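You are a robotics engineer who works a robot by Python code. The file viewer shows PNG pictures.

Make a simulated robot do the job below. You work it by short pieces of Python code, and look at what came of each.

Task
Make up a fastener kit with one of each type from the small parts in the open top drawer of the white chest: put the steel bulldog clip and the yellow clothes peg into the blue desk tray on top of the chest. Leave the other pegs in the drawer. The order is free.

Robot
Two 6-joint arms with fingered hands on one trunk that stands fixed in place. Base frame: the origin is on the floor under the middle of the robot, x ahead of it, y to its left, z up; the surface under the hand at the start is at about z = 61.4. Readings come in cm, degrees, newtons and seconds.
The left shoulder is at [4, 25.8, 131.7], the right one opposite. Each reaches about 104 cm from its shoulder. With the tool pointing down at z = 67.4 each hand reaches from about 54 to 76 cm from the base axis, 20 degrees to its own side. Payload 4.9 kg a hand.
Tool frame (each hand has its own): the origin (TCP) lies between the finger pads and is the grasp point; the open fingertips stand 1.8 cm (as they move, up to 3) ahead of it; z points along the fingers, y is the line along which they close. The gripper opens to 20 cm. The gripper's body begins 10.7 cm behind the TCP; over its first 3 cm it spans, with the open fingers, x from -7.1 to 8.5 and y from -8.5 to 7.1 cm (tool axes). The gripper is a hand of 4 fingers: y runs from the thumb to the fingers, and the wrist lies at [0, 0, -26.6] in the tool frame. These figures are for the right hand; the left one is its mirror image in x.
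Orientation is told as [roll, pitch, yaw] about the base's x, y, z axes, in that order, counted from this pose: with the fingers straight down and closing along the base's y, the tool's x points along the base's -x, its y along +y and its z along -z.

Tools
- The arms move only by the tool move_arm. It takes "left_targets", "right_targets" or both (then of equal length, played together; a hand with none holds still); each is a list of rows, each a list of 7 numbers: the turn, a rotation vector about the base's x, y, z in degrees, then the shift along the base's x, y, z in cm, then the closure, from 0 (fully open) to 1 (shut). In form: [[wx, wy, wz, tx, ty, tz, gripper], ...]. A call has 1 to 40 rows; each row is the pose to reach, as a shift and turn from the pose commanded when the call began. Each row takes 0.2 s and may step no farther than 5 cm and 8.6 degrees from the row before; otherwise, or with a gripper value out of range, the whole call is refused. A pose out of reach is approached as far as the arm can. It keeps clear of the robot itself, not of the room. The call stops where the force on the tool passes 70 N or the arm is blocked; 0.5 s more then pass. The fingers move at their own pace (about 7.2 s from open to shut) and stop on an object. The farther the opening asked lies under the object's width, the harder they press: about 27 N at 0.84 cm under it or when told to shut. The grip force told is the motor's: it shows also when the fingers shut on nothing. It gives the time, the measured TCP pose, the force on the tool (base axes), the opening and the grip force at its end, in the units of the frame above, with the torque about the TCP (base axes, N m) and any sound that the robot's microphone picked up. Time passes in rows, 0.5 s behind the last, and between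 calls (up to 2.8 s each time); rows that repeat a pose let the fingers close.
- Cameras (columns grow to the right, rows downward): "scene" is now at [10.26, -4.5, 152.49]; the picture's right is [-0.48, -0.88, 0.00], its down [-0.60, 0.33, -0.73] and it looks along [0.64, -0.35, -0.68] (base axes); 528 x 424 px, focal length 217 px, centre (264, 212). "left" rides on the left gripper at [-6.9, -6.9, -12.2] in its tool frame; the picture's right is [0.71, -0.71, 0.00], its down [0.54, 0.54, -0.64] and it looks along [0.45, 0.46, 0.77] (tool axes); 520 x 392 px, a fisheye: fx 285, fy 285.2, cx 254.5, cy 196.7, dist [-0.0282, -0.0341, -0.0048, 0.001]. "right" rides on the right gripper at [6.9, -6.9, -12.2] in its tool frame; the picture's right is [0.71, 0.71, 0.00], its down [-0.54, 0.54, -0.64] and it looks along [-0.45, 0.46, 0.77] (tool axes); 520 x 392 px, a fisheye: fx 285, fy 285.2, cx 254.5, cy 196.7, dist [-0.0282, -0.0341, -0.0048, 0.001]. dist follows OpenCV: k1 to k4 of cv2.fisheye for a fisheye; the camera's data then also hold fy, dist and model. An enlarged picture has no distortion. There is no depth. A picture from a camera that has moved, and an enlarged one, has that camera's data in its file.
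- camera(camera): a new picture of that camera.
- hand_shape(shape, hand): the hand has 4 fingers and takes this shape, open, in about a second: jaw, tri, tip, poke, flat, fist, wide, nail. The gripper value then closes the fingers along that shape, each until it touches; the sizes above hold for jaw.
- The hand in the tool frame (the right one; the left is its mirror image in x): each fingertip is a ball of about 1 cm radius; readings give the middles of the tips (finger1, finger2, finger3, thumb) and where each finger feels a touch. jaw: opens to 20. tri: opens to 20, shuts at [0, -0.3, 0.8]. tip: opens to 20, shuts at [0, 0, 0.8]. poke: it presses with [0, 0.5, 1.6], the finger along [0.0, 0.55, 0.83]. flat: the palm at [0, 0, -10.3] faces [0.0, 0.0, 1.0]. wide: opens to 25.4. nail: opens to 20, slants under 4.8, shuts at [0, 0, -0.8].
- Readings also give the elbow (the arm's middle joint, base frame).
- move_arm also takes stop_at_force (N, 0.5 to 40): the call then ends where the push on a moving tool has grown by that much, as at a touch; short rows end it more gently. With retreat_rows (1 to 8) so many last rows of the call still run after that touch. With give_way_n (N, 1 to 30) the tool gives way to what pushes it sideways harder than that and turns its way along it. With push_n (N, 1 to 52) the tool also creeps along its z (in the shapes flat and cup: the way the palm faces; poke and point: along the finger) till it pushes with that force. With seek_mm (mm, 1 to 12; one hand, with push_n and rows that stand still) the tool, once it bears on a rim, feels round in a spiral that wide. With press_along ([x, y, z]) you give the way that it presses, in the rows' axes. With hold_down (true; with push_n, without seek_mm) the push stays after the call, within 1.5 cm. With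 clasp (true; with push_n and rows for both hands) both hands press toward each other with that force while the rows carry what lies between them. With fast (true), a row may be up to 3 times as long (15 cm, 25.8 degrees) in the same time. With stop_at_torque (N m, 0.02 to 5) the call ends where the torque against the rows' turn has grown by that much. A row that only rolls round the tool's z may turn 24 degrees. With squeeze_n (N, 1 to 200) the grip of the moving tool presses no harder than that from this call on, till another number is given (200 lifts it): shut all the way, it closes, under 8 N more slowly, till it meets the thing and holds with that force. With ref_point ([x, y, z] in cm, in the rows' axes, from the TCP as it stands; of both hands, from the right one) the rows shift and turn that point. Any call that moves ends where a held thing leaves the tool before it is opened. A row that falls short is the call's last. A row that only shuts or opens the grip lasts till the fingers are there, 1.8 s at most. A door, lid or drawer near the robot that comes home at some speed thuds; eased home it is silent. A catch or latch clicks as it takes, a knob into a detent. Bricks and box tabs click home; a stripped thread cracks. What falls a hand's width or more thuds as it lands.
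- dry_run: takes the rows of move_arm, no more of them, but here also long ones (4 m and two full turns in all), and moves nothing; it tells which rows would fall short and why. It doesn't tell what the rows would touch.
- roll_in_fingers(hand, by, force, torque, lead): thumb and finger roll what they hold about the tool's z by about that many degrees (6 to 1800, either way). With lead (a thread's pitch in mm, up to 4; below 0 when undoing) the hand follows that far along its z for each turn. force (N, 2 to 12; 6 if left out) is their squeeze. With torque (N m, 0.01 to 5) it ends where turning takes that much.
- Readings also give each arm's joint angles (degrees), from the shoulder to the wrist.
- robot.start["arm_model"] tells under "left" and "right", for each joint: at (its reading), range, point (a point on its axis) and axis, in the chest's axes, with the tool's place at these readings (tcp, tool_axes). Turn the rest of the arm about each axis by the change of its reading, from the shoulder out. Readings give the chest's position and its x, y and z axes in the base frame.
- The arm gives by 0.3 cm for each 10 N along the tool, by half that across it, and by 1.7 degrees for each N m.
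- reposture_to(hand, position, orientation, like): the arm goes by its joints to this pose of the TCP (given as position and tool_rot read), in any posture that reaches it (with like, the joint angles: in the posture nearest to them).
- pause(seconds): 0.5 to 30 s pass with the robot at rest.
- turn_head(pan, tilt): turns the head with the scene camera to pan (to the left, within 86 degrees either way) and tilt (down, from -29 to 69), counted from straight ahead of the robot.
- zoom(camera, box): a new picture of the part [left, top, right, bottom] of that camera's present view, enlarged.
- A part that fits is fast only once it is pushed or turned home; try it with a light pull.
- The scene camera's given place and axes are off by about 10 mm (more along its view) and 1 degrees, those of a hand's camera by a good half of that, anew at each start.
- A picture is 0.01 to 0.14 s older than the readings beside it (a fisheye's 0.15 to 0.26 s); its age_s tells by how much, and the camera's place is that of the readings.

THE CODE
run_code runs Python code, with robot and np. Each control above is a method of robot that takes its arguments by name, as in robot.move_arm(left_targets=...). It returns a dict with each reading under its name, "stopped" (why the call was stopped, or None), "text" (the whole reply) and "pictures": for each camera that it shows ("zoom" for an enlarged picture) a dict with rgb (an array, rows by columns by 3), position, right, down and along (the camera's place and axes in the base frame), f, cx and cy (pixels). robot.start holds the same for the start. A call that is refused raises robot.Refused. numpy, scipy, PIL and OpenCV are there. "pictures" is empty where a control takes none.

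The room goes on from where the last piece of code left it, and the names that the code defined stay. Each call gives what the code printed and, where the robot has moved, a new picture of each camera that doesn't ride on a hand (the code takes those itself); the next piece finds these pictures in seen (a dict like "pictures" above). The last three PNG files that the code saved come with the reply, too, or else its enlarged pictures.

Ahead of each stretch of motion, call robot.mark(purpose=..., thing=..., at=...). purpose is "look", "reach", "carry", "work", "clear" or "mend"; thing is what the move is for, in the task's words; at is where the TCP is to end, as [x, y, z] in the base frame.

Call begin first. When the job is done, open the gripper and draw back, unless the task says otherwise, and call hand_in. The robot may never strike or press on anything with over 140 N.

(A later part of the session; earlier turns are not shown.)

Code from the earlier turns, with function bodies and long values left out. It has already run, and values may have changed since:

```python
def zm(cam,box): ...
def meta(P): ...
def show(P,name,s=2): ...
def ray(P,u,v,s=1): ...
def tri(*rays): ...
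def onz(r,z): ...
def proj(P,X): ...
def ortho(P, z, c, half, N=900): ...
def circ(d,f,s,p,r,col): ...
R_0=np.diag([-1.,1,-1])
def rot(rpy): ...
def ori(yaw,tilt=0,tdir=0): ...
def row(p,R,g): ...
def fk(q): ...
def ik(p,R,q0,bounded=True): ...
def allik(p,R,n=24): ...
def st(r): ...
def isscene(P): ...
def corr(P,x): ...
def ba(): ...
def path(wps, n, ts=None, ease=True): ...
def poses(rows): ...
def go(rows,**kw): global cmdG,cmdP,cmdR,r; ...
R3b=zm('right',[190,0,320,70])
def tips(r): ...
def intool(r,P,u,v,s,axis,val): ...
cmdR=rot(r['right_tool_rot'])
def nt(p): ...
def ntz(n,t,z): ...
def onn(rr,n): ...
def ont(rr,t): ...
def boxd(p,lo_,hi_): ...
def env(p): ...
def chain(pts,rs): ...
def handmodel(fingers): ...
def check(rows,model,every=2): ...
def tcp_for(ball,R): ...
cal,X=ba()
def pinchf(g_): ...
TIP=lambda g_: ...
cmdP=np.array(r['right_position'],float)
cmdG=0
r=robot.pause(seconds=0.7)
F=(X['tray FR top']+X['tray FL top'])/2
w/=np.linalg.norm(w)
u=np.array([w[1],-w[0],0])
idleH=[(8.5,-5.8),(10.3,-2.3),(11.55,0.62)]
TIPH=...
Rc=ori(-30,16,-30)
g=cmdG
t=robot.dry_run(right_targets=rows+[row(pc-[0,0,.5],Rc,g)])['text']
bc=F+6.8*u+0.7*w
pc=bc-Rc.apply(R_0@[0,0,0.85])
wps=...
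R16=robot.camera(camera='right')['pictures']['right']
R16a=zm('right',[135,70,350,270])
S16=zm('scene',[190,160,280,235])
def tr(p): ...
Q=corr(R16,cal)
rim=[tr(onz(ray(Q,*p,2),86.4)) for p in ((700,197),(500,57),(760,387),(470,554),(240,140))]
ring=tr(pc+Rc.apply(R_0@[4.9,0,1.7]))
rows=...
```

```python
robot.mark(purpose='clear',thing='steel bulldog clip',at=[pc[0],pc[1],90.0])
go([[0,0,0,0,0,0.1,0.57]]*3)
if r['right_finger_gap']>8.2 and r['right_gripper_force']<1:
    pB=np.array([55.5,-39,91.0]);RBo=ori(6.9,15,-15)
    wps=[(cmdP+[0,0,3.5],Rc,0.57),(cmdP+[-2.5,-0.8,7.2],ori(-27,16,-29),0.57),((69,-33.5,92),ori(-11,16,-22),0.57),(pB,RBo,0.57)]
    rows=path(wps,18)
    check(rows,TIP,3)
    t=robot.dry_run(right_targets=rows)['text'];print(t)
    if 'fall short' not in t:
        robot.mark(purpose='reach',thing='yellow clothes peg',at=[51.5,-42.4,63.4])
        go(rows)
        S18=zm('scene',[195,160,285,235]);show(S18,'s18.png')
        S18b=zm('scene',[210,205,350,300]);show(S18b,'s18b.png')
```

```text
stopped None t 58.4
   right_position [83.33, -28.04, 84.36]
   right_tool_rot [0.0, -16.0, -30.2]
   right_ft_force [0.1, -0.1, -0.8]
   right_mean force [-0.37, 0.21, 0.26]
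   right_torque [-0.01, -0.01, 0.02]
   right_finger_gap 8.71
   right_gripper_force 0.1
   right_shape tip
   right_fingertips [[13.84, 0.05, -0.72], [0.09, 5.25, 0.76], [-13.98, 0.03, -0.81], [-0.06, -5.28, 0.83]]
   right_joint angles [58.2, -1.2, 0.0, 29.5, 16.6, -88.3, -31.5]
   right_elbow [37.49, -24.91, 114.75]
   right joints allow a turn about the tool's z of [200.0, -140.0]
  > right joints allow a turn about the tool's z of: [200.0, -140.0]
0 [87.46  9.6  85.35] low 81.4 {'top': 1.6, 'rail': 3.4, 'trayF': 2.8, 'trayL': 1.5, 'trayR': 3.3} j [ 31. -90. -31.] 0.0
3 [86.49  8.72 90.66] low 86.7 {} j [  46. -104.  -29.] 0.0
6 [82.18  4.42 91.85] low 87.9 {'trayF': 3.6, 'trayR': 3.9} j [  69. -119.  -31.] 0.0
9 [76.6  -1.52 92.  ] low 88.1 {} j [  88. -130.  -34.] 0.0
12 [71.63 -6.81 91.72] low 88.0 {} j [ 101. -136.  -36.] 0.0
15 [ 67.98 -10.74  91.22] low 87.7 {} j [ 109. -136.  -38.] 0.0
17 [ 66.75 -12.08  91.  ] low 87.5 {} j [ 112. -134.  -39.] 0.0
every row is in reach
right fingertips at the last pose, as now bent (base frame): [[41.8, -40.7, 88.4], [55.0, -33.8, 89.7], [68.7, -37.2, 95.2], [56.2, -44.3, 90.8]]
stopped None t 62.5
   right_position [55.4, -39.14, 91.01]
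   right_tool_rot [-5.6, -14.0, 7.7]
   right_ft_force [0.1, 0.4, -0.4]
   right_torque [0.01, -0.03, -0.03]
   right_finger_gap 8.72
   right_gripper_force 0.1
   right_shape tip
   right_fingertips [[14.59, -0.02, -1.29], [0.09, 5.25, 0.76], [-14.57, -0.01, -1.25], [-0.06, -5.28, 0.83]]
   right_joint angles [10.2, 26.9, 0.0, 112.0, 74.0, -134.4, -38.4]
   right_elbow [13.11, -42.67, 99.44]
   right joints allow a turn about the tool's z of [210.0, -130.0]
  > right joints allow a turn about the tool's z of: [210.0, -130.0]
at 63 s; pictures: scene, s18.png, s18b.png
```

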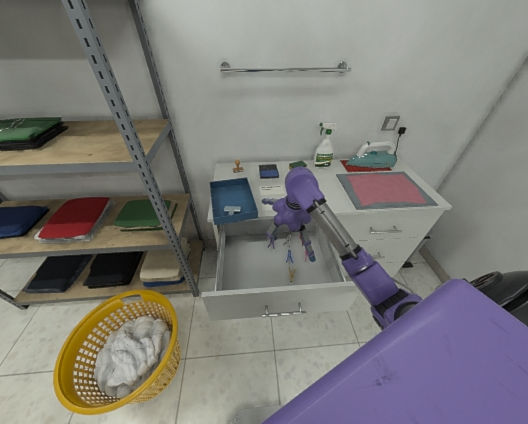

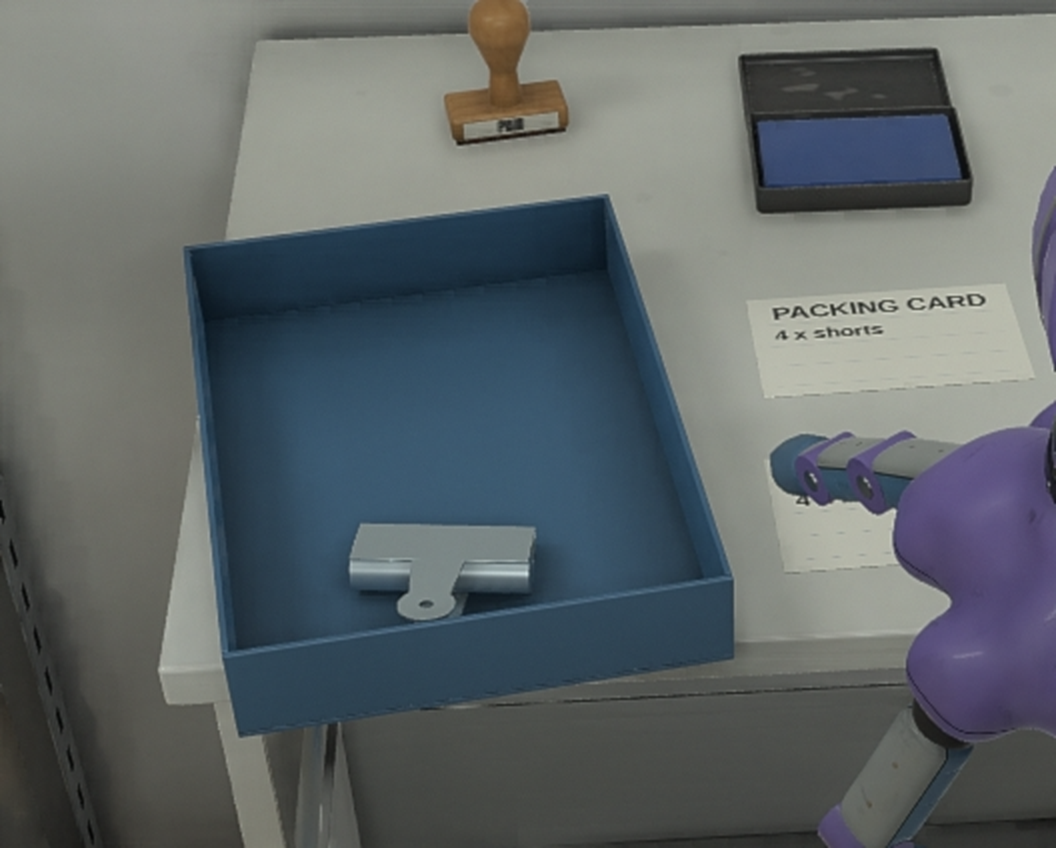

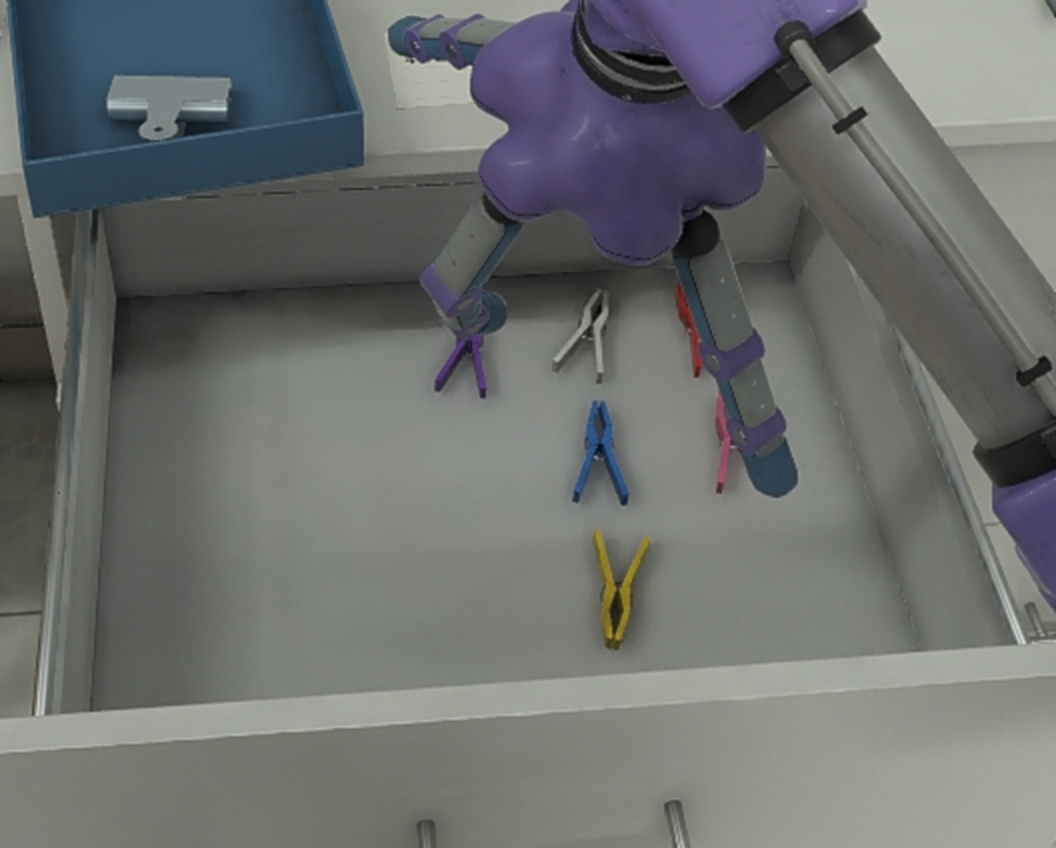

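```python
e=(X['peg leg L']+X['peg leg R'])/2-X['peg nose'];e[2]=0;e/=np.linalg.norm(e);yp=np.degrees(np.arctan2(e[1],e[0]))+45
gp=X['peg pivot']-0.7*e;gp[2]=63.5;print(gp,yp)
JAW=lambda g_:handmodel([pinchf(g_)]*4)
robot.mark(purpose='reach',thing='yellow clothes peg',at=gp.tolist())
r=robot.hand_shape(shape='jaw',hand='right');cmdG=0
rows=path([((52.8,-41.2,78),ori(yp,5,-15),0.35),((gp[0],gp[1],67),ori(yp),0.62)],21)
check(rows,JAW,4)
for rw in rows: rw[6]=0.62
t=robot.dry_run(right_targets=rows)['text'];print(t)
if 'fall short' not in t:
    go(rows);r19=r
    R19=robot.camera(camera='right')['pictures']['right'];show(R19,'r19.png')
    R19a=zm('right',[150,60,360,260]);show(R19a,'r19a.png')
    S19=zm('scene',[260,245,320,293]);show(S19,'s19.png')
```

```text
[ 51.02 -41.99  63.5 ] 6.938498631604567
0 [ 66.7  -12.2   90.63] low 86.2 {} j [ 111. -134.  -39.] 0.0
4 [ 66.31 -13.17  87.28] low 83.5 {} j [ 108. -131.  -42.] 0.0
8 [ 65.68 -14.48  81.83] low 78.9 {} j [ 102. -126.  -48.] 0.0
12 [ 64.93 -15.6   75.61] low 73.2 {} j [  94. -119.  -55.] 0.0
16 [ 64.29 -16.36  70.07] low 68.0 {} j [  86. -112.  -62.] 0.0
20 [ 63.93 -16.68  67.  ] low 65.0 {} j [  82. -108.  -65.] 0.0
every row is in reach
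right fingertips at the last pose, as now bent (base frame): [[40.0, -43.3, 66.2], [49.6, -31.2, 66.2], [61.9, -40.7, 66.2], [52.3, -52.8, 66.2]]
stopped None t 68.1
   right_position [50.98, -41.86, 67.02]
   right_tool_rot [0.0, -0.5, 7.1]
   right_ft_force [0.0, -0.1, 0.0]
   right_torque [0.01, 0.02, -0.02]
   right_finger_gap 7.65
   right_gripper_force 0.0
   right_shape jaw
   right_fingertips [[4.78, -0.03, 0.8], [0.06, 4.86, 0.8], [-4.86, 0.02, 0.77], [0.05, -4.74, 0.85]]
   right_joint angles [6.5, 20.5, 0.0, 82.0, 54.8, -107.5, -65.7]
   right_elbow [11.38, -39.1, 97.38]
   right joints allow a turn about the tool's z of [230.0, -100.0]
  > right joints allow a turn about the tool's z of: [230.0, -100.0]
at 68 s; pictures: scene, r19.png, r19a.png, s19.png
```

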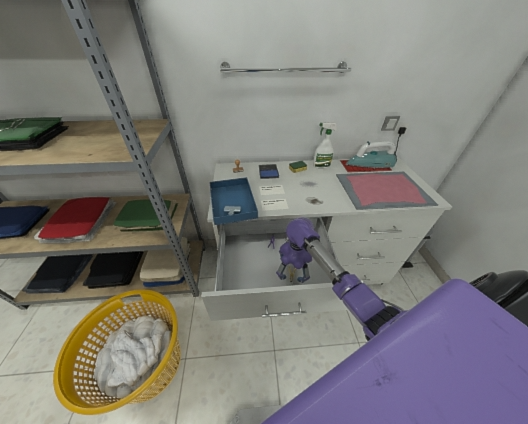

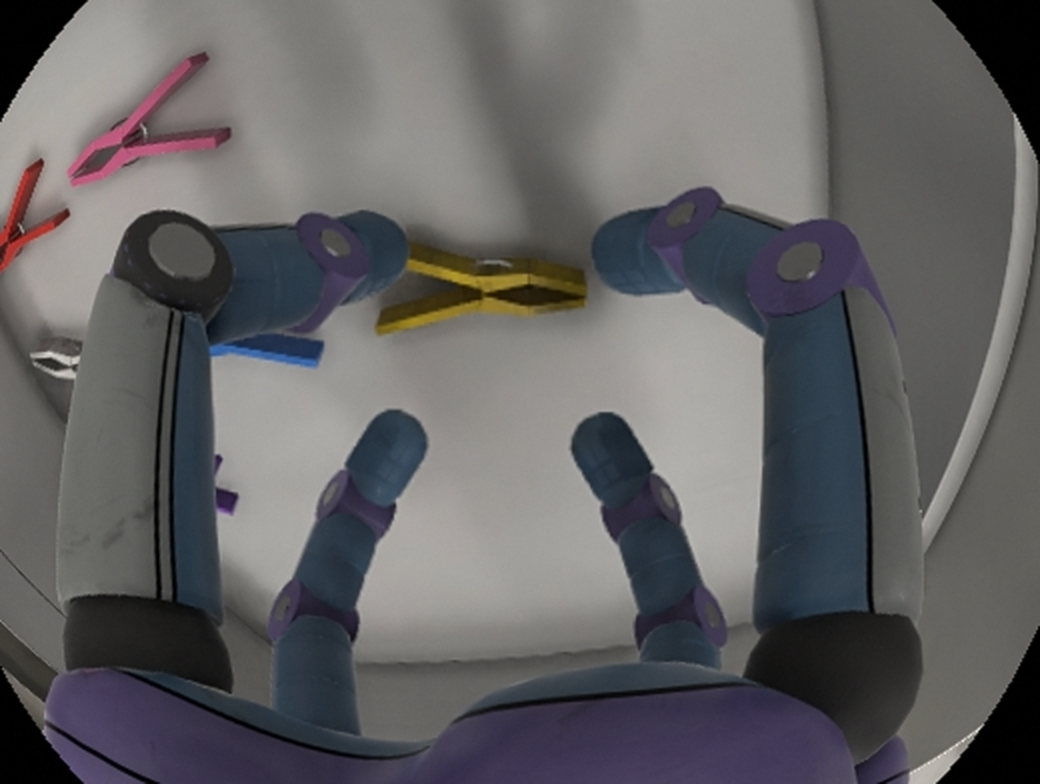

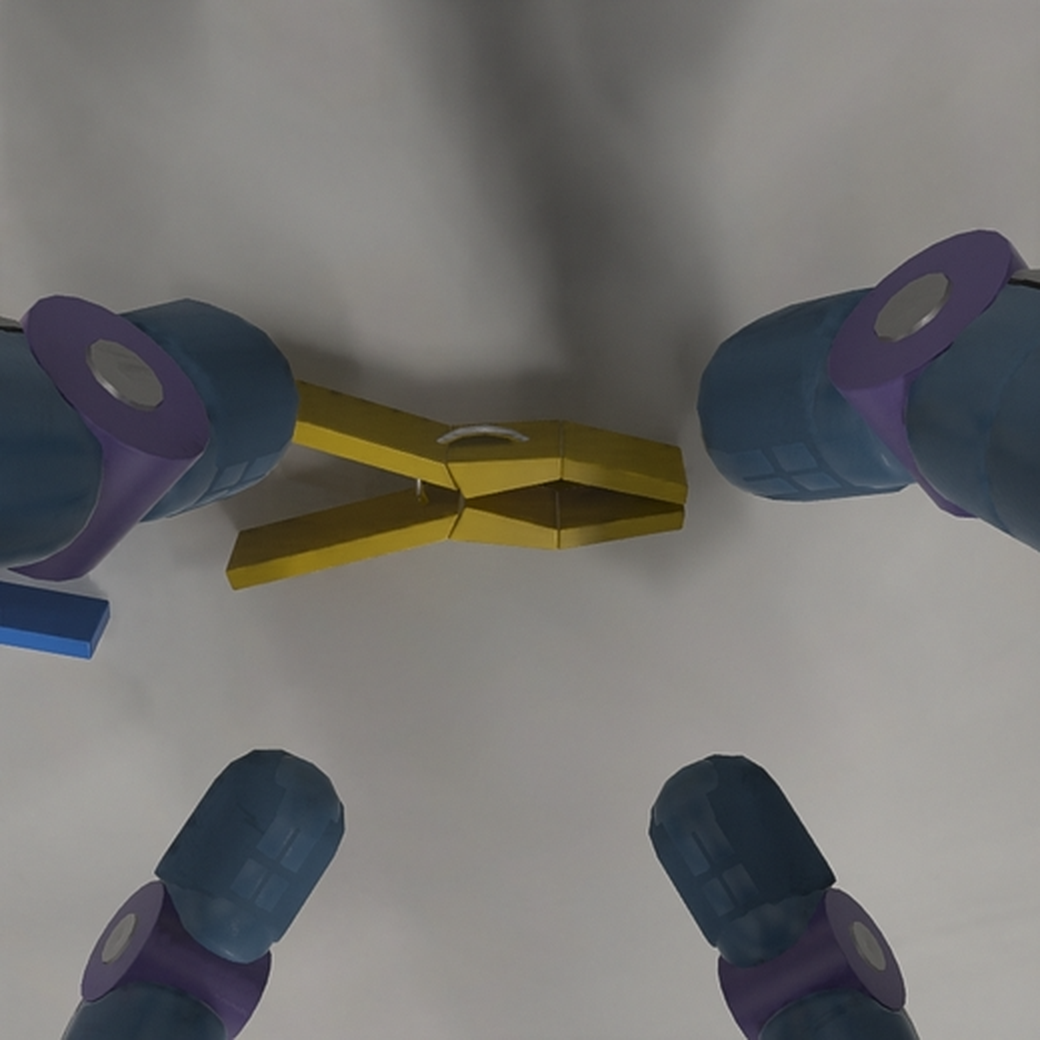

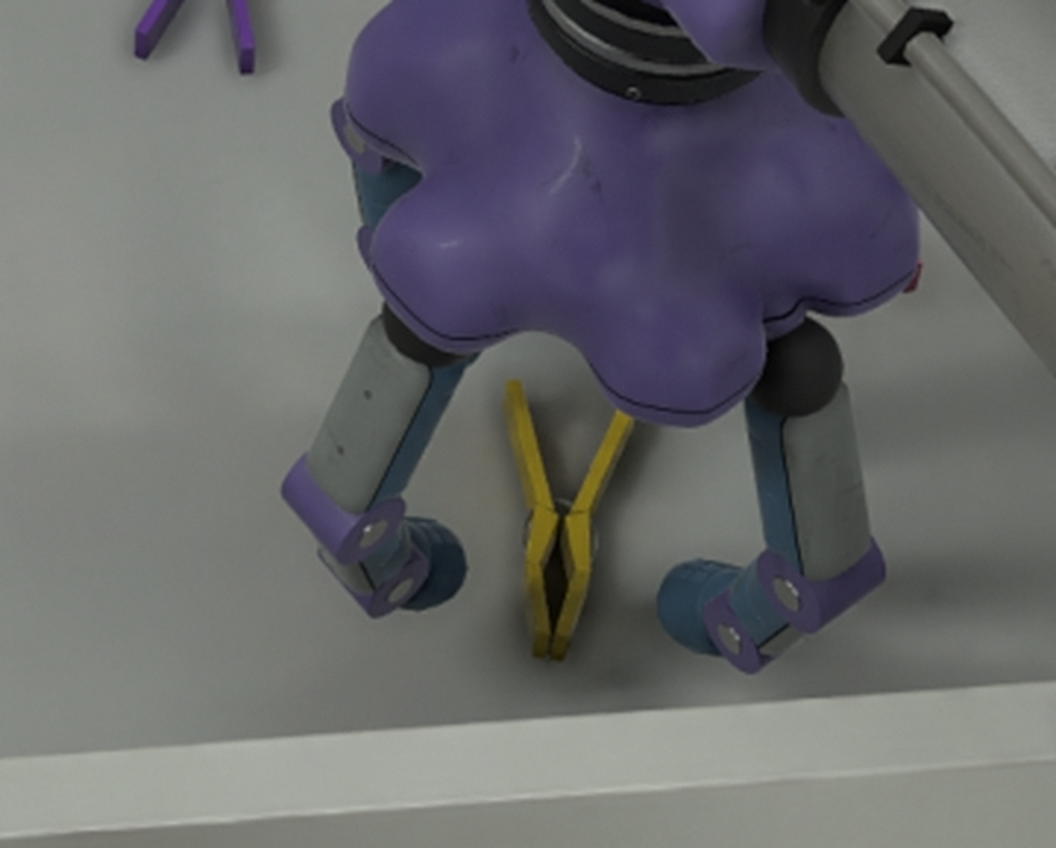

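```python
Qa=corr(R19a,cal);Qb=corr(R3b,cal);el=np.array([-e[1],e[0],0])
def pl(p): return np.array([(p-gp)@e,(p-gp)@el,p[2]])
for nm,a,b in (('pivot',(464,499),(549,394)),('nose',(686,505),(931,454)),('legL',(231,580),(105,538))):
    p,er=tri(ray(Qa,*a,2),ray(Qb,*b,2));print(nm,pl(p),er,pl(onz(ray(Qa,*a,2),62.65)))
top=onz(ray(Qa,563,457,2),62.7);o,dd=ray(Qa,562,421,2);bot=o+dd*((top-o)@el)/(dd@el);print('thick',top[2]-bot[2],pl(top))
print([pl(p) for p in tips(r19)]);print(proj(Qa,tips(r19))*2)
```

```text
pivot [ 0.62  0.07 62.47] [0.06, 0.06] [ 0.56 -0.03 62.65]
nose [-2.88  0.06 62.5 ] [0.08, 0.08] [-2.94 -0.01 62.65]
legL [ 4.54  1.64 62.58] [0.08, 0.08] [ 4.44  1.6  62.65]
thick 1.198232456003666 [-0.97 -0.83 62.7 ]
[array([-3.45, -3.33, 66.18]), array([-3.59,  3.47, 66.22]), array([ 3.31,  3.54, 66.29]), array([ 3.22, -3.29, 66.17])]
[[787.72 412.41]
 [725.03 822.91]
 [275.35 819.94]
 [220.68 401.64]]
at 68 s; pictures: none, as the robot has not moved
```

```python
gp=gp-0.05*e;gp[2]=63.3
rows=path([(gp,ori(yp),0.675)],9)
go(rows,stop_at_force=3);r20=r
print([pl(p) for p in tips(r)])
R20a=zm('right',[150,70,360,270]);show(R20a,'r20a.png')
```

```text
stopped stopped in row 9 (right hand): the force on the tool changed by as much as was asked; the commanded pose now lies on the row's line, as far along as the tool got t 70.7
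   right_position [51.0, -41.93, 63.51]
   right_tool_rot [0.0, -0.5, 7.1]
   right_ft_force [0.8, 0.2, 1.5]
   right_torque [-0.01, 0.01, 0.02]
   right_finger_gap 6.65
   right_gripper_force 0.0
   right_shape jaw
   right_fingertips [[4.22, -0.07, 0.79], [-0.01, 4.32, 0.86], [-4.41, 0.02, 0.83], [0.04, -4.29, 0.82]]
   right_touch [[4.09, 0.09, 1.96], None, None, None]
   right_joint angles [7.2, 18.9, 0.0, 76.4, 50.1, -101.1, -70.3]
   right_elbow [11.81, -37.72, 97.11]
   right joints allow a turn about the tool's z of [240.0, -100.0]
  > right joints allow a turn about the tool's z of: [240.0, -100.0]
  > stopped in row 9 (right hand): the force on the tool changed by as much as was asked; the commanded pose now lies on the row's line, as far along as the tool got
[array([-2.92, -3.  , 62.68]), array([-3.05,  3.09, 62.65]), array([ 3.1 ,  3.18, 62.72]), array([ 3.02, -3.01, 62.69])]
at 71 s; pictures: scene, r20a.png
```

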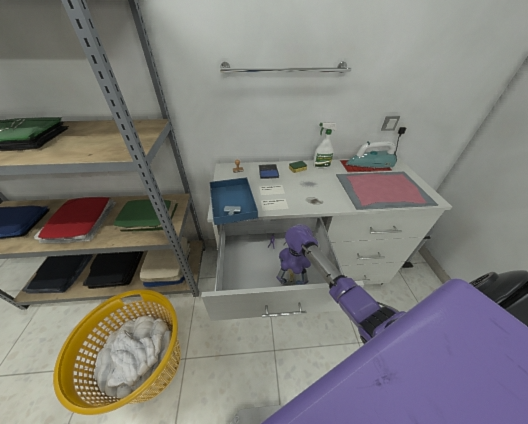

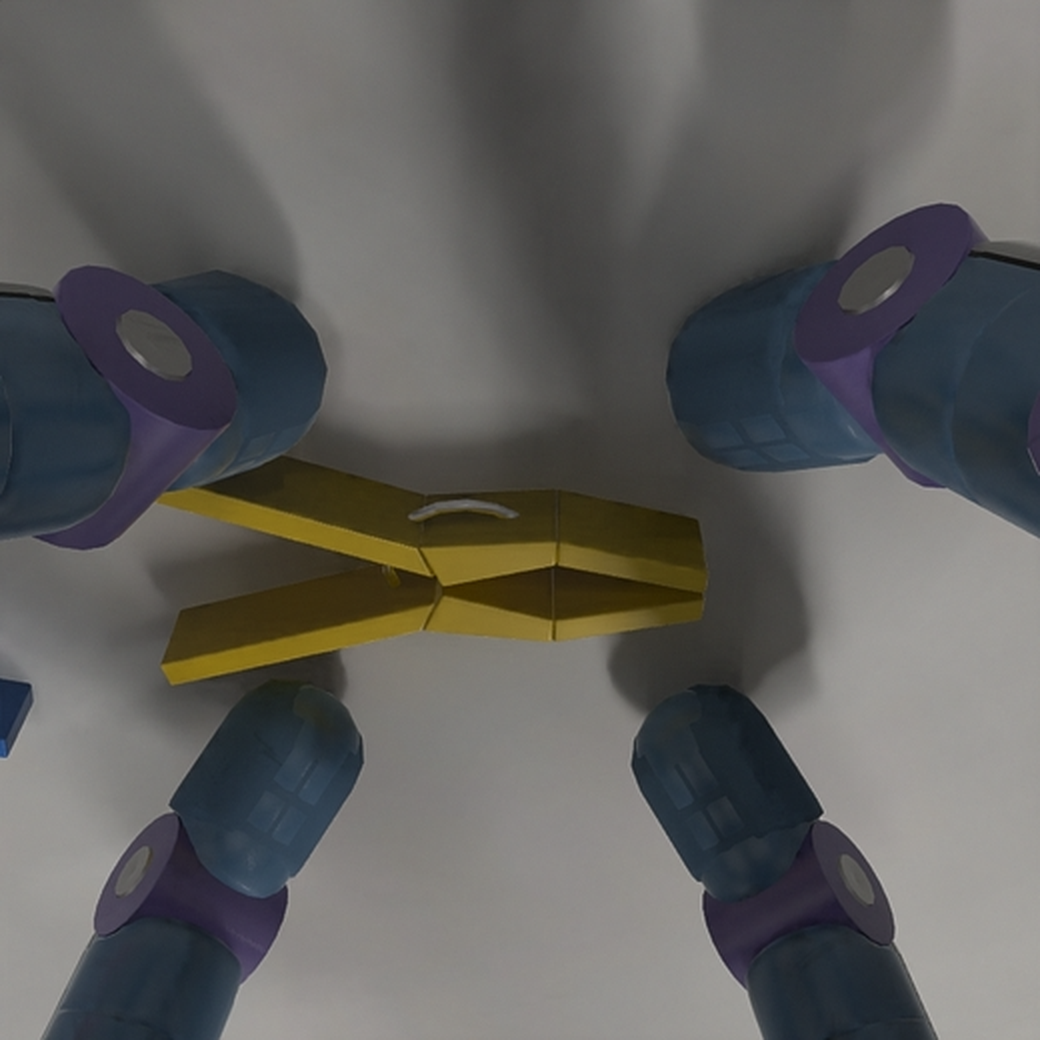

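```python
go([[0,0,0,0,0,0,0.9]]*12,squeeze_n=5);r21=r
print([pl(p) for p in tips(r)])
R21a=zm('right',[150,70,360,270]);show(R21a,'r21a.png')
S21=zm('scene',[268,255,318,295]);show(S21,'s21.png')
```

```text
stopped None t 73.9
   right_position [51.0, -41.94, 63.5]
   right_tool_rot [-0.1, -0.5, 7.1]
   right_ft_force [1.0, 0.0, 0.1]
   right_mean force [0.06, 0.14, 0.25]
   right_torque [0.0, 0.02, -0.01]
   right_finger_gap 2.39
   right_gripper_force 4.9
   right_shape jaw
   right_fingertips [[1.87, -0.32, 0.79], [-0.22, 1.85, 0.59], [-2.01, 0.26, 0.75], [0.04, -1.89, 0.68]]
   right_touch [[1.15, 0.18, 0.6], [0.12, 1.18, 0.68], [-1.52, -0.27, 0.68], [-0.58, -1.48, 0.72]]
   right_joint angles [7.1, 18.9, 0.0, 76.4, 50.1, -101.0, -70.3]
   right_elbow [11.43, -38.05, 97.09]
   right joints allow a turn about the tool's z of [240.0, -100.0]
  > right joints allow a turn about the tool's z of: [240.0, -100.0]
[array([-1.08, -1.52, 62.69]), array([-1.14,  1.49, 62.91]), array([ 1.25,  1.64, 62.77]), array([ 1.32, -1.33, 62.82])]
at 74 s; pictures: scene, r21a.png, s21.png
```

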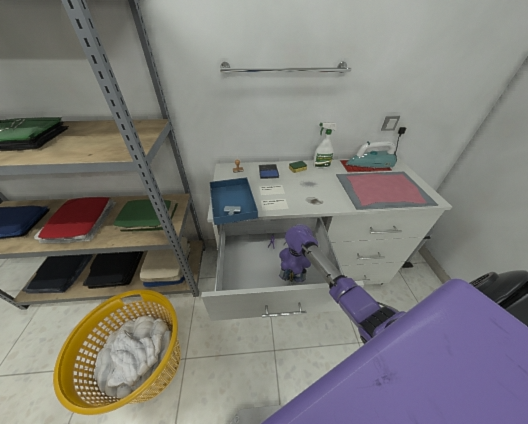

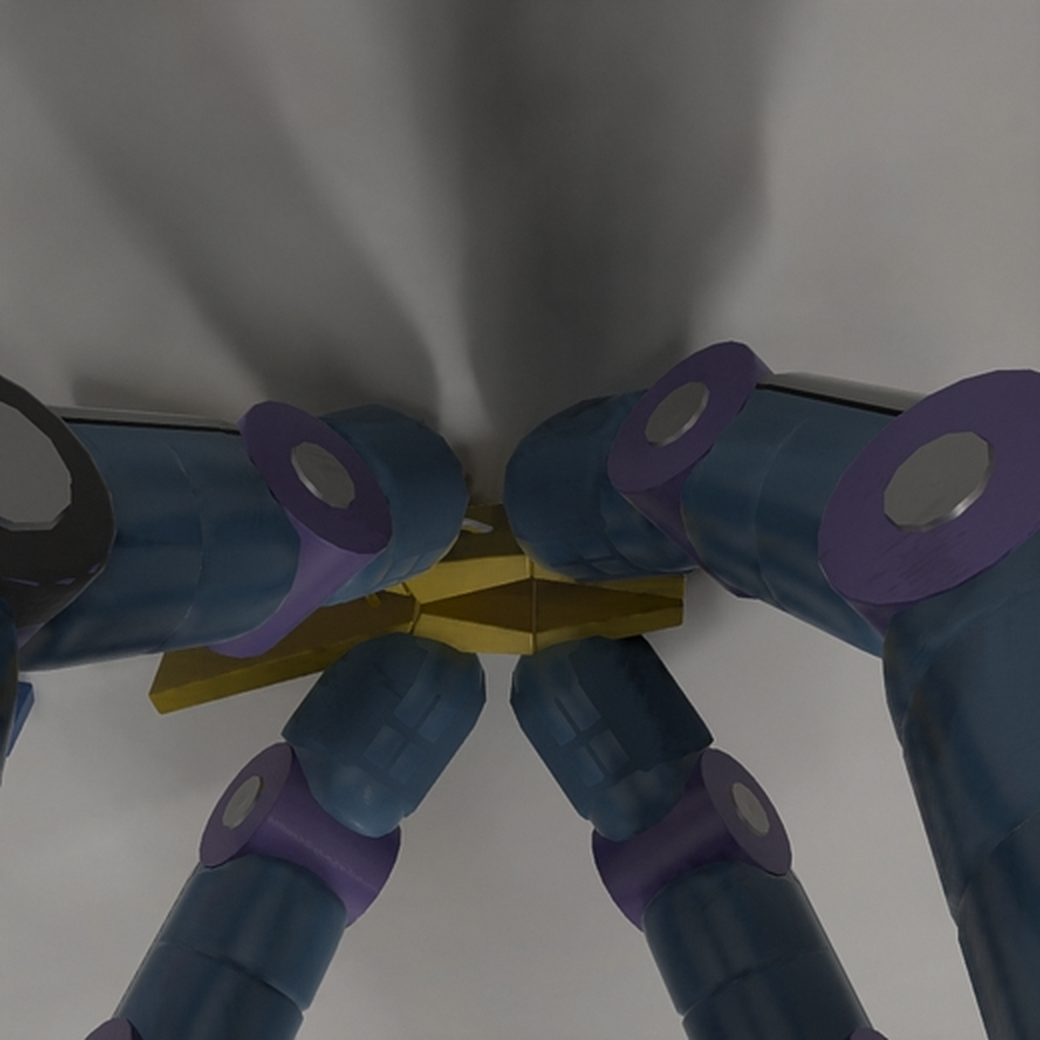

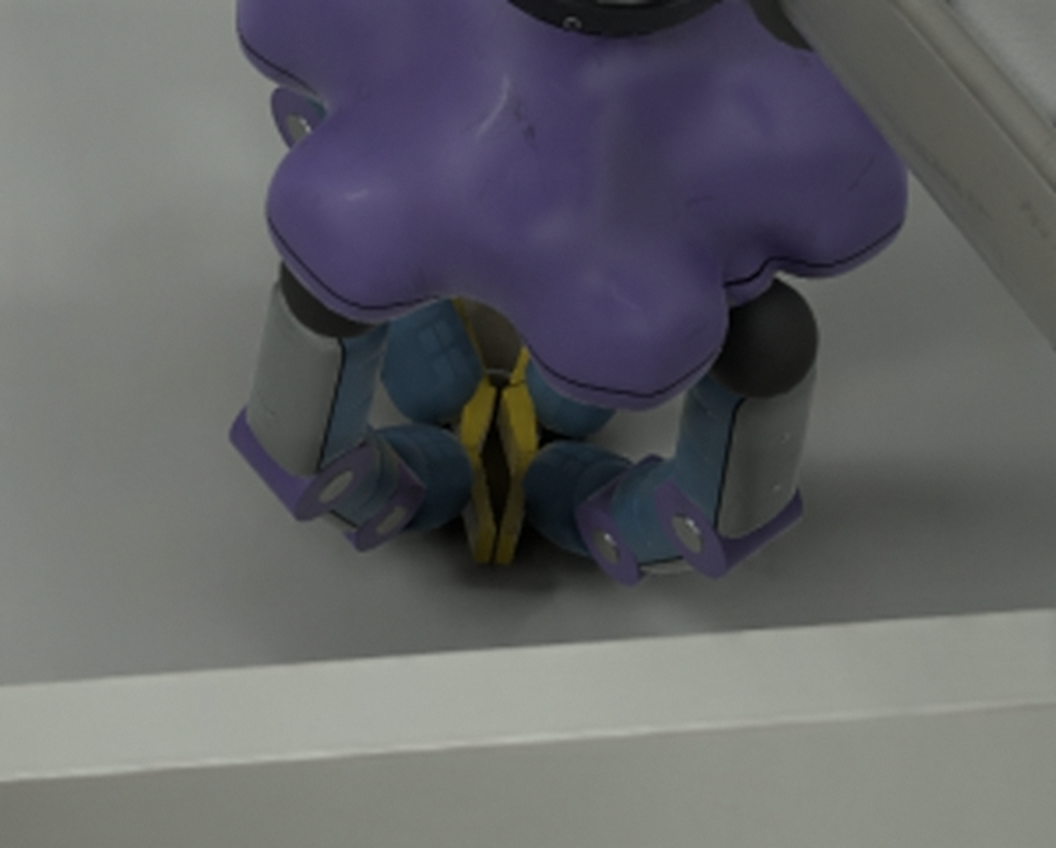

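```python
Q=corr(S18,cal)
print([tr(onz(ray(Q,*uv,2),z)) for uv,z in (((536,527),83.7),((358,523),83.7),((531,560),84.2),((350,558),84.2))])
Rq=ori(yp,26,-8);g=cmdG
pq=F+12.0*u-3.4*w;pq[2]=84.95;print(pq)
robot.mark(purpose='carry',thing='yellow clothes peg',at=pq.tolist())
go(path([(cmdP+[0,0,4.5],cmdR,g)],7));r22=r
R22a=zm('right',[150,70,360,270]);show(R22a,'r22a.png')
S22=zm('scene',[268,250,318,290]);show(S22,'s22.png')
wps=[((53,-41.3,78),ori(yp,7,-8),g),((60,-39.7,88.5),ori(yp,17,-8),g),((73,-36.8,92.3),ori(yp,24,-8),g),((83,-34.5,91.3),Rq,g),((pq[0],pq[1],88.3),Rq,g)]
rows=path(wps,28)
check(rows+[row(pq,Rq,0.8)],lambda g_:JAW(min(g_,0.88)),3)
print(robot.dry_run(right_targets=rows+[row(pq-[0,0,.6],Rq,g)])['text'])
```

```text
[array([ 7.8 , -3.23, 83.7 ]), array([ 9.72,  4.  , 83.7 ]), array([ 5.23, -2.64, 84.2 ]), array([ 7.01,  4.57, 84.2 ])]
[ 87.55 -33.44  84.95]
stopped None t 75.7
   right_position [50.94, -41.94, 68.01]
   right_tool_rot [0.1, -0.1, 7.1]
   right_ft_force [0.0, 0.1, -0.7]
   right_torque [0.0, 0.04, 0.0]
   right_finger_gap 2.4
   right_gripper_force 5.5
   right_shape jaw
   right_fingertips [[1.87, -0.32, 0.79], [-0.24, 1.93, 0.74], [-1.97, 0.37, 0.61], [-0.08, -1.78, 0.64]]
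   right_touch [[1.23, 0.23, 0.64], [0.21, 1.28, 0.78], [-1.44, -0.2, 0.67], [-0.51, -1.44, 0.69]]
   right_joint angles [6.4, 21.1, 0.0, 83.4, 56.5, -109.7, -64.1]
   right_elbow [11.2, -39.12, 97.63]
   right joints allow a turn about the tool's z of [230.0, -100.0]
  > right joints allow a turn about the tool's z of: [230.0, -100.0]
0 [ 63.91 -16.6   68.63] low 66.7 {} j [  84. -111.  -63.] 0.0
3 [ 64.23 -16.27  72.02] low 70.0 {} j [  90. -114.  -59.] 0.0
6 [ 65.19 -15.44  76.96] low 74.8 {} j [  97. -117.  -55.] 0.0
9 [ 67.2  -13.82  82.93] low 80.6 {} j [ 103. -121.  -50.] 0.0
12 [ 70.85 -11.04  88.28] low 85.8 {} j [ 103. -123.  -49.] 0.0
15 [76.18 -6.97 91.19] low 88.5 {} j [  97. -120.  -55.] 0.0
18 [82.24 -2.32 92.29] low 89.5 {'trayF': 3.8, 'trayR': 3.8} j [  84. -112.  -62.] 0.0
21 [87.7   1.91 91.74] low 88.9 {'trayR': 3.2} j [  69. -101.  -69.] 0.0
24 [91.54  4.9  90.3 ] low 87.5 {'trayR': 3.6} j [ 52. -90. -74.] 0.0
27 [93.49  6.43 88.3 ] low 85.5 {'top': 3.7, 'trayR': 3.4} j [ 39. -80. -78.] 0.0
28 [93.49  6.43 84.95] low 81.8 {'top': 0.0, 'rail': 1.8, 'trayF': 2.6, 'trayR': 0.9} j [ 33. -73. -80.] 0.0
every row is in reach
right fingertips at the last pose, as now bent (base frame): [[86.2, -34.1, 82.9], [87.7, -31.6, 83.5], [89.4, -33.0, 84.5], [87.9, -35.3, 83.8]]
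at 76 s; pictures: scene, r22a.png, s22.png
```

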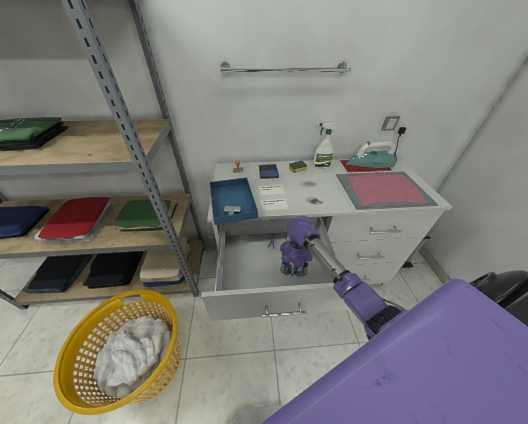

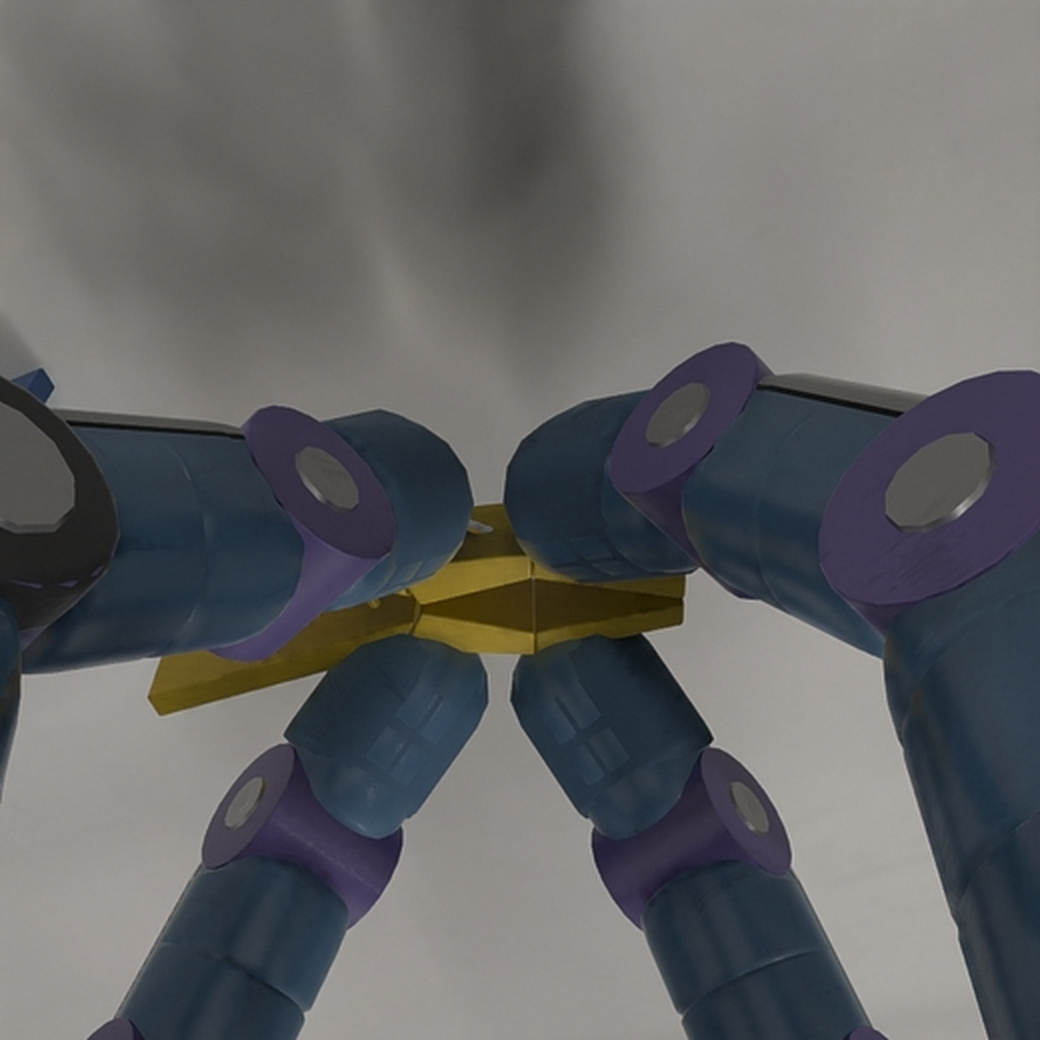

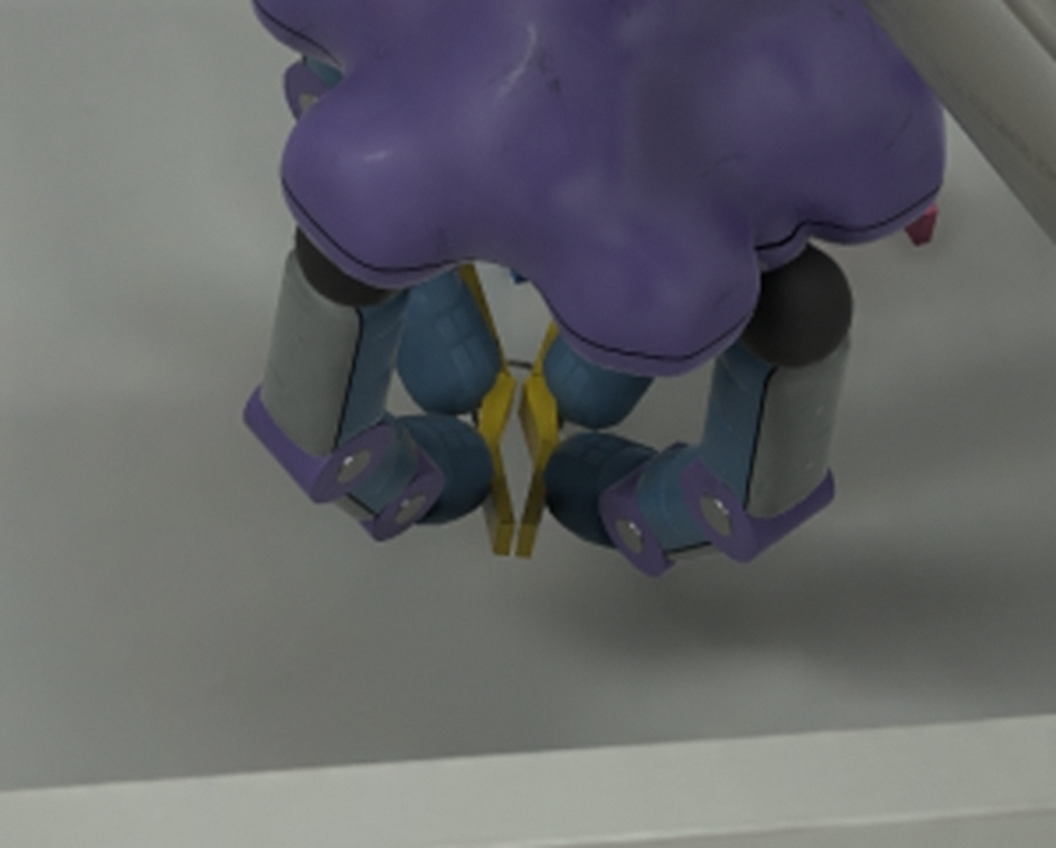

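```python
cj=[np.array([7.8,-3.23,83.75]),np.array([9.72,4.0,83.75])];cp=[np.array([5.23,-2.64,84.25]),np.array([7.01,4.57,84.25])]
CP=np.array([(cj[0]*(1-a)+cj[1]*a)*(1-b)+(cp[0]*(1-a)+cp[1]*a)*b for a in np.linspace(0,1,15) for b in np.linspace(0,1,6)]+[[3,1.8,84.9]])
nose_t=np.array([1.85,1.85,1.7])
for dpt,lat,yaw,tilt,td in ((12,-3.4,yp,26,-8),(12.8,-3.4,yp,28,-8),(12.8,-3.4,20,28,-8),(12.8,-3.4,35,28,-8),(13.3,-3.2,yp,29,-8),(13.3,-3.2,20,29,-8)):
    R=ori(yaw,tilt,td);M=R.as_matrix()@R_0
    p=F+dpt*u+lat*w
    lowf=min((M@np.array(t_))[2]-1.15 for t_ in r['right_fingertips']);lown=(M@nose_t)[2]
    p[2]=82.33-min(lowf,lown)
    q,er=ik(p,R,[57,2,0,30,25,-83,-60]);out=[]
    for g_,dz in ((0.9,0),(0.8,0.7)):
        S=[(p+[0,0,dz]+M@c,r_) for c,r_ in JAW(g_)]
        out+=[round(min(np.linalg.norm(CP-tr(c),axis=1).min()-r_ for c,r_ in S),1),round(min(env(c)['trayR']-r_ for c,r_ in S),1)]
    print(dpt,lat,round(yaw),tilt,p,round(lowf,2),round(lown,2),'elbow',round(q[3]),round(er,2),out)
```

```text
12 -3.4 7 26 [ 87.55 -33.44  84.95] -2.62 -2.52 elbow 33 0.0 [np.float64(0.8), np.float64(1.6), np.float64(0.8), np.float64(1.3)]
12.8 -3.4 7 28 [ 88.32 -33.64  84.99] -2.66 -2.56 elbow 32 0.0 [np.float64(1.0), np.float64(1.6), np.float64(1.2), np.float64(1.3)]
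12.8 -3.4 20 28 [ 88.32 -33.64  85.01] -2.55 -2.68 elbow 32 0.0 [np.float64(1.4), np.float64(1.7), np.float64(1.5), np.float64(1.5)]
12.8 -3.4 35 28 [ 88.32 -33.64  85.06] -2.39 -2.73 elbow 32 0.0 [np.float64(0.9), np.float64(1.1), np.float64(0.9), np.float64(0.9)]
13.3 -3.2 7 29 [ 88.86 -33.57  85.01] -2.68 -2.58 elbow 31 0.0 [np.float64(1.2), np.float64(1.8), np.float64(1.2), np.float64(1.5)]
13.3 -3.2 20 29 [ 88.86 -33.57  85.03] -2.57 -2.7 elbow 31 0.0 [np.float64(1.6), np.float64(1.8), np.float64(1.7), np.float64(1.6)]
at 76 s; pictures: none, as the robot has not moved
```

```python
Rq=ori(20,27,-8);pq=F+12.8*u-3.4*w;pq[2]=85.0
wps=[((53,-41.3,78),ori(9,7,-8),g),((60,-39.7,88.5),ori(13,17,-8),g),((73,-36.8,92.3),ori(17,24,-8),g),((83.5,-34.6,91.3),Rq,g),((pq[0],pq[1],88.0),Rq,g)]
rows=path(wps,28)
t=robot.dry_run(right_targets=rows+[row(pq-[0,0,.6],Rq,g)])['text'];print(t)
if 'fall short' not in t:
    robot.mark(purpose='carry',thing='yellow clothes peg',at=pq.tolist())
    go(rows)
    if not r['stopped'] and r['right_gripper_force']>3:
        go(path([(pq-[0,0,0.35],Rq,g)],10),stop_at_force=1.8)
    R23=robot.camera(camera='right')['pictures']['right'];show(R23,'r23.png')
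    R23a=zm('right',[150,70,360,270]);show(R23a,'r23a.png')
    S23=zm('scene',[195,160,285,235]);show(S23,'s23.png')
```

```text
every row is in reach
right fingertips at the last pose, as now bent (base frame): [[87.1, -34.7, 83.0], [88.1, -31.9, 83.4], [90.0, -32.8, 84.5], [89.1, -35.4, 84.1]]
stopped None t 82.0
   right_position [88.14, -33.69, 87.82]
   right_tool_rot [-13.4, -23.4, 22.7]
   right_ft_force [0.8, 0.7, -0.5]
   right_torque [0.05, -0.04, 0.01]
   right_finger_gap 2.45
   right_gripper_force 3.4
   right_shape jaw
   right_fingertips [[2.03, -0.08, 0.81], [-0.24, 1.93, 0.74], [-2.0, 0.2, 0.7], [0.03, -2.05, 0.7]]
   right_touch [[1.32, 0.32, 0.78], [0.18, 1.14, 0.74], [-1.45, -0.38, 0.64], [-0.54, -1.62, 0.71]]
   right_joint angles [55.6, 4.9, 0.0, 36.5, 22.5, -77.2, -91.7]
   right_elbow [36.6, -28.97, 113.0]
   right joints allow a turn about the tool's z of [260.0, -80.0]
  > right joints allow a turn about the tool's z of: [260.0, -80.0]
stopped stopped in row 10 (right hand): the force on the tool changed by as much as was asked; the commanded pose now lies on the row's line, as far along as the tool got t 84.6
   right_position [88.34, -33.69, 84.84]
   right_tool_rot [-13.4, -23.4, 22.7]
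   right_ft_force [0.0, 0.3, -1.1]
   right_torque [0.0, -0.03, 0.03]
   right_finger_gap 2.52
   right_gripper_force 3.8
   right_shape jaw
   right_fingertips [[1.89, -0.41, 0.55], [-0.15, 1.91, 0.64], [-1.99, 0.29, 0.75], [-0.03, -2.16, 0.7]]
   right_touch [[1.21, 0.15, 0.67], [0.18, 1.07, 0.7], [-1.38, -0.33, 0.63], [-0.52, -1.39, 0.75]]
   right_joint angles [57.0, 4.8, 0.0, 29.7, 20.1, -70.5, -94.1]
   right_elbow [36.85, -28.73, 114.43]
   right joints allow a turn about the tool's z of [260.0, -70.0]
  > right joints allow a turn about the tool's z of: [260.0, -70.0]
  > stopped in row 10 (right hand): the force on the tool changed by as much as was asked; the commanded pose now lies on the row's line, as far along as the tool got
at 85 s; pictures: scene, r23.png, r23a.png, s23.png
```

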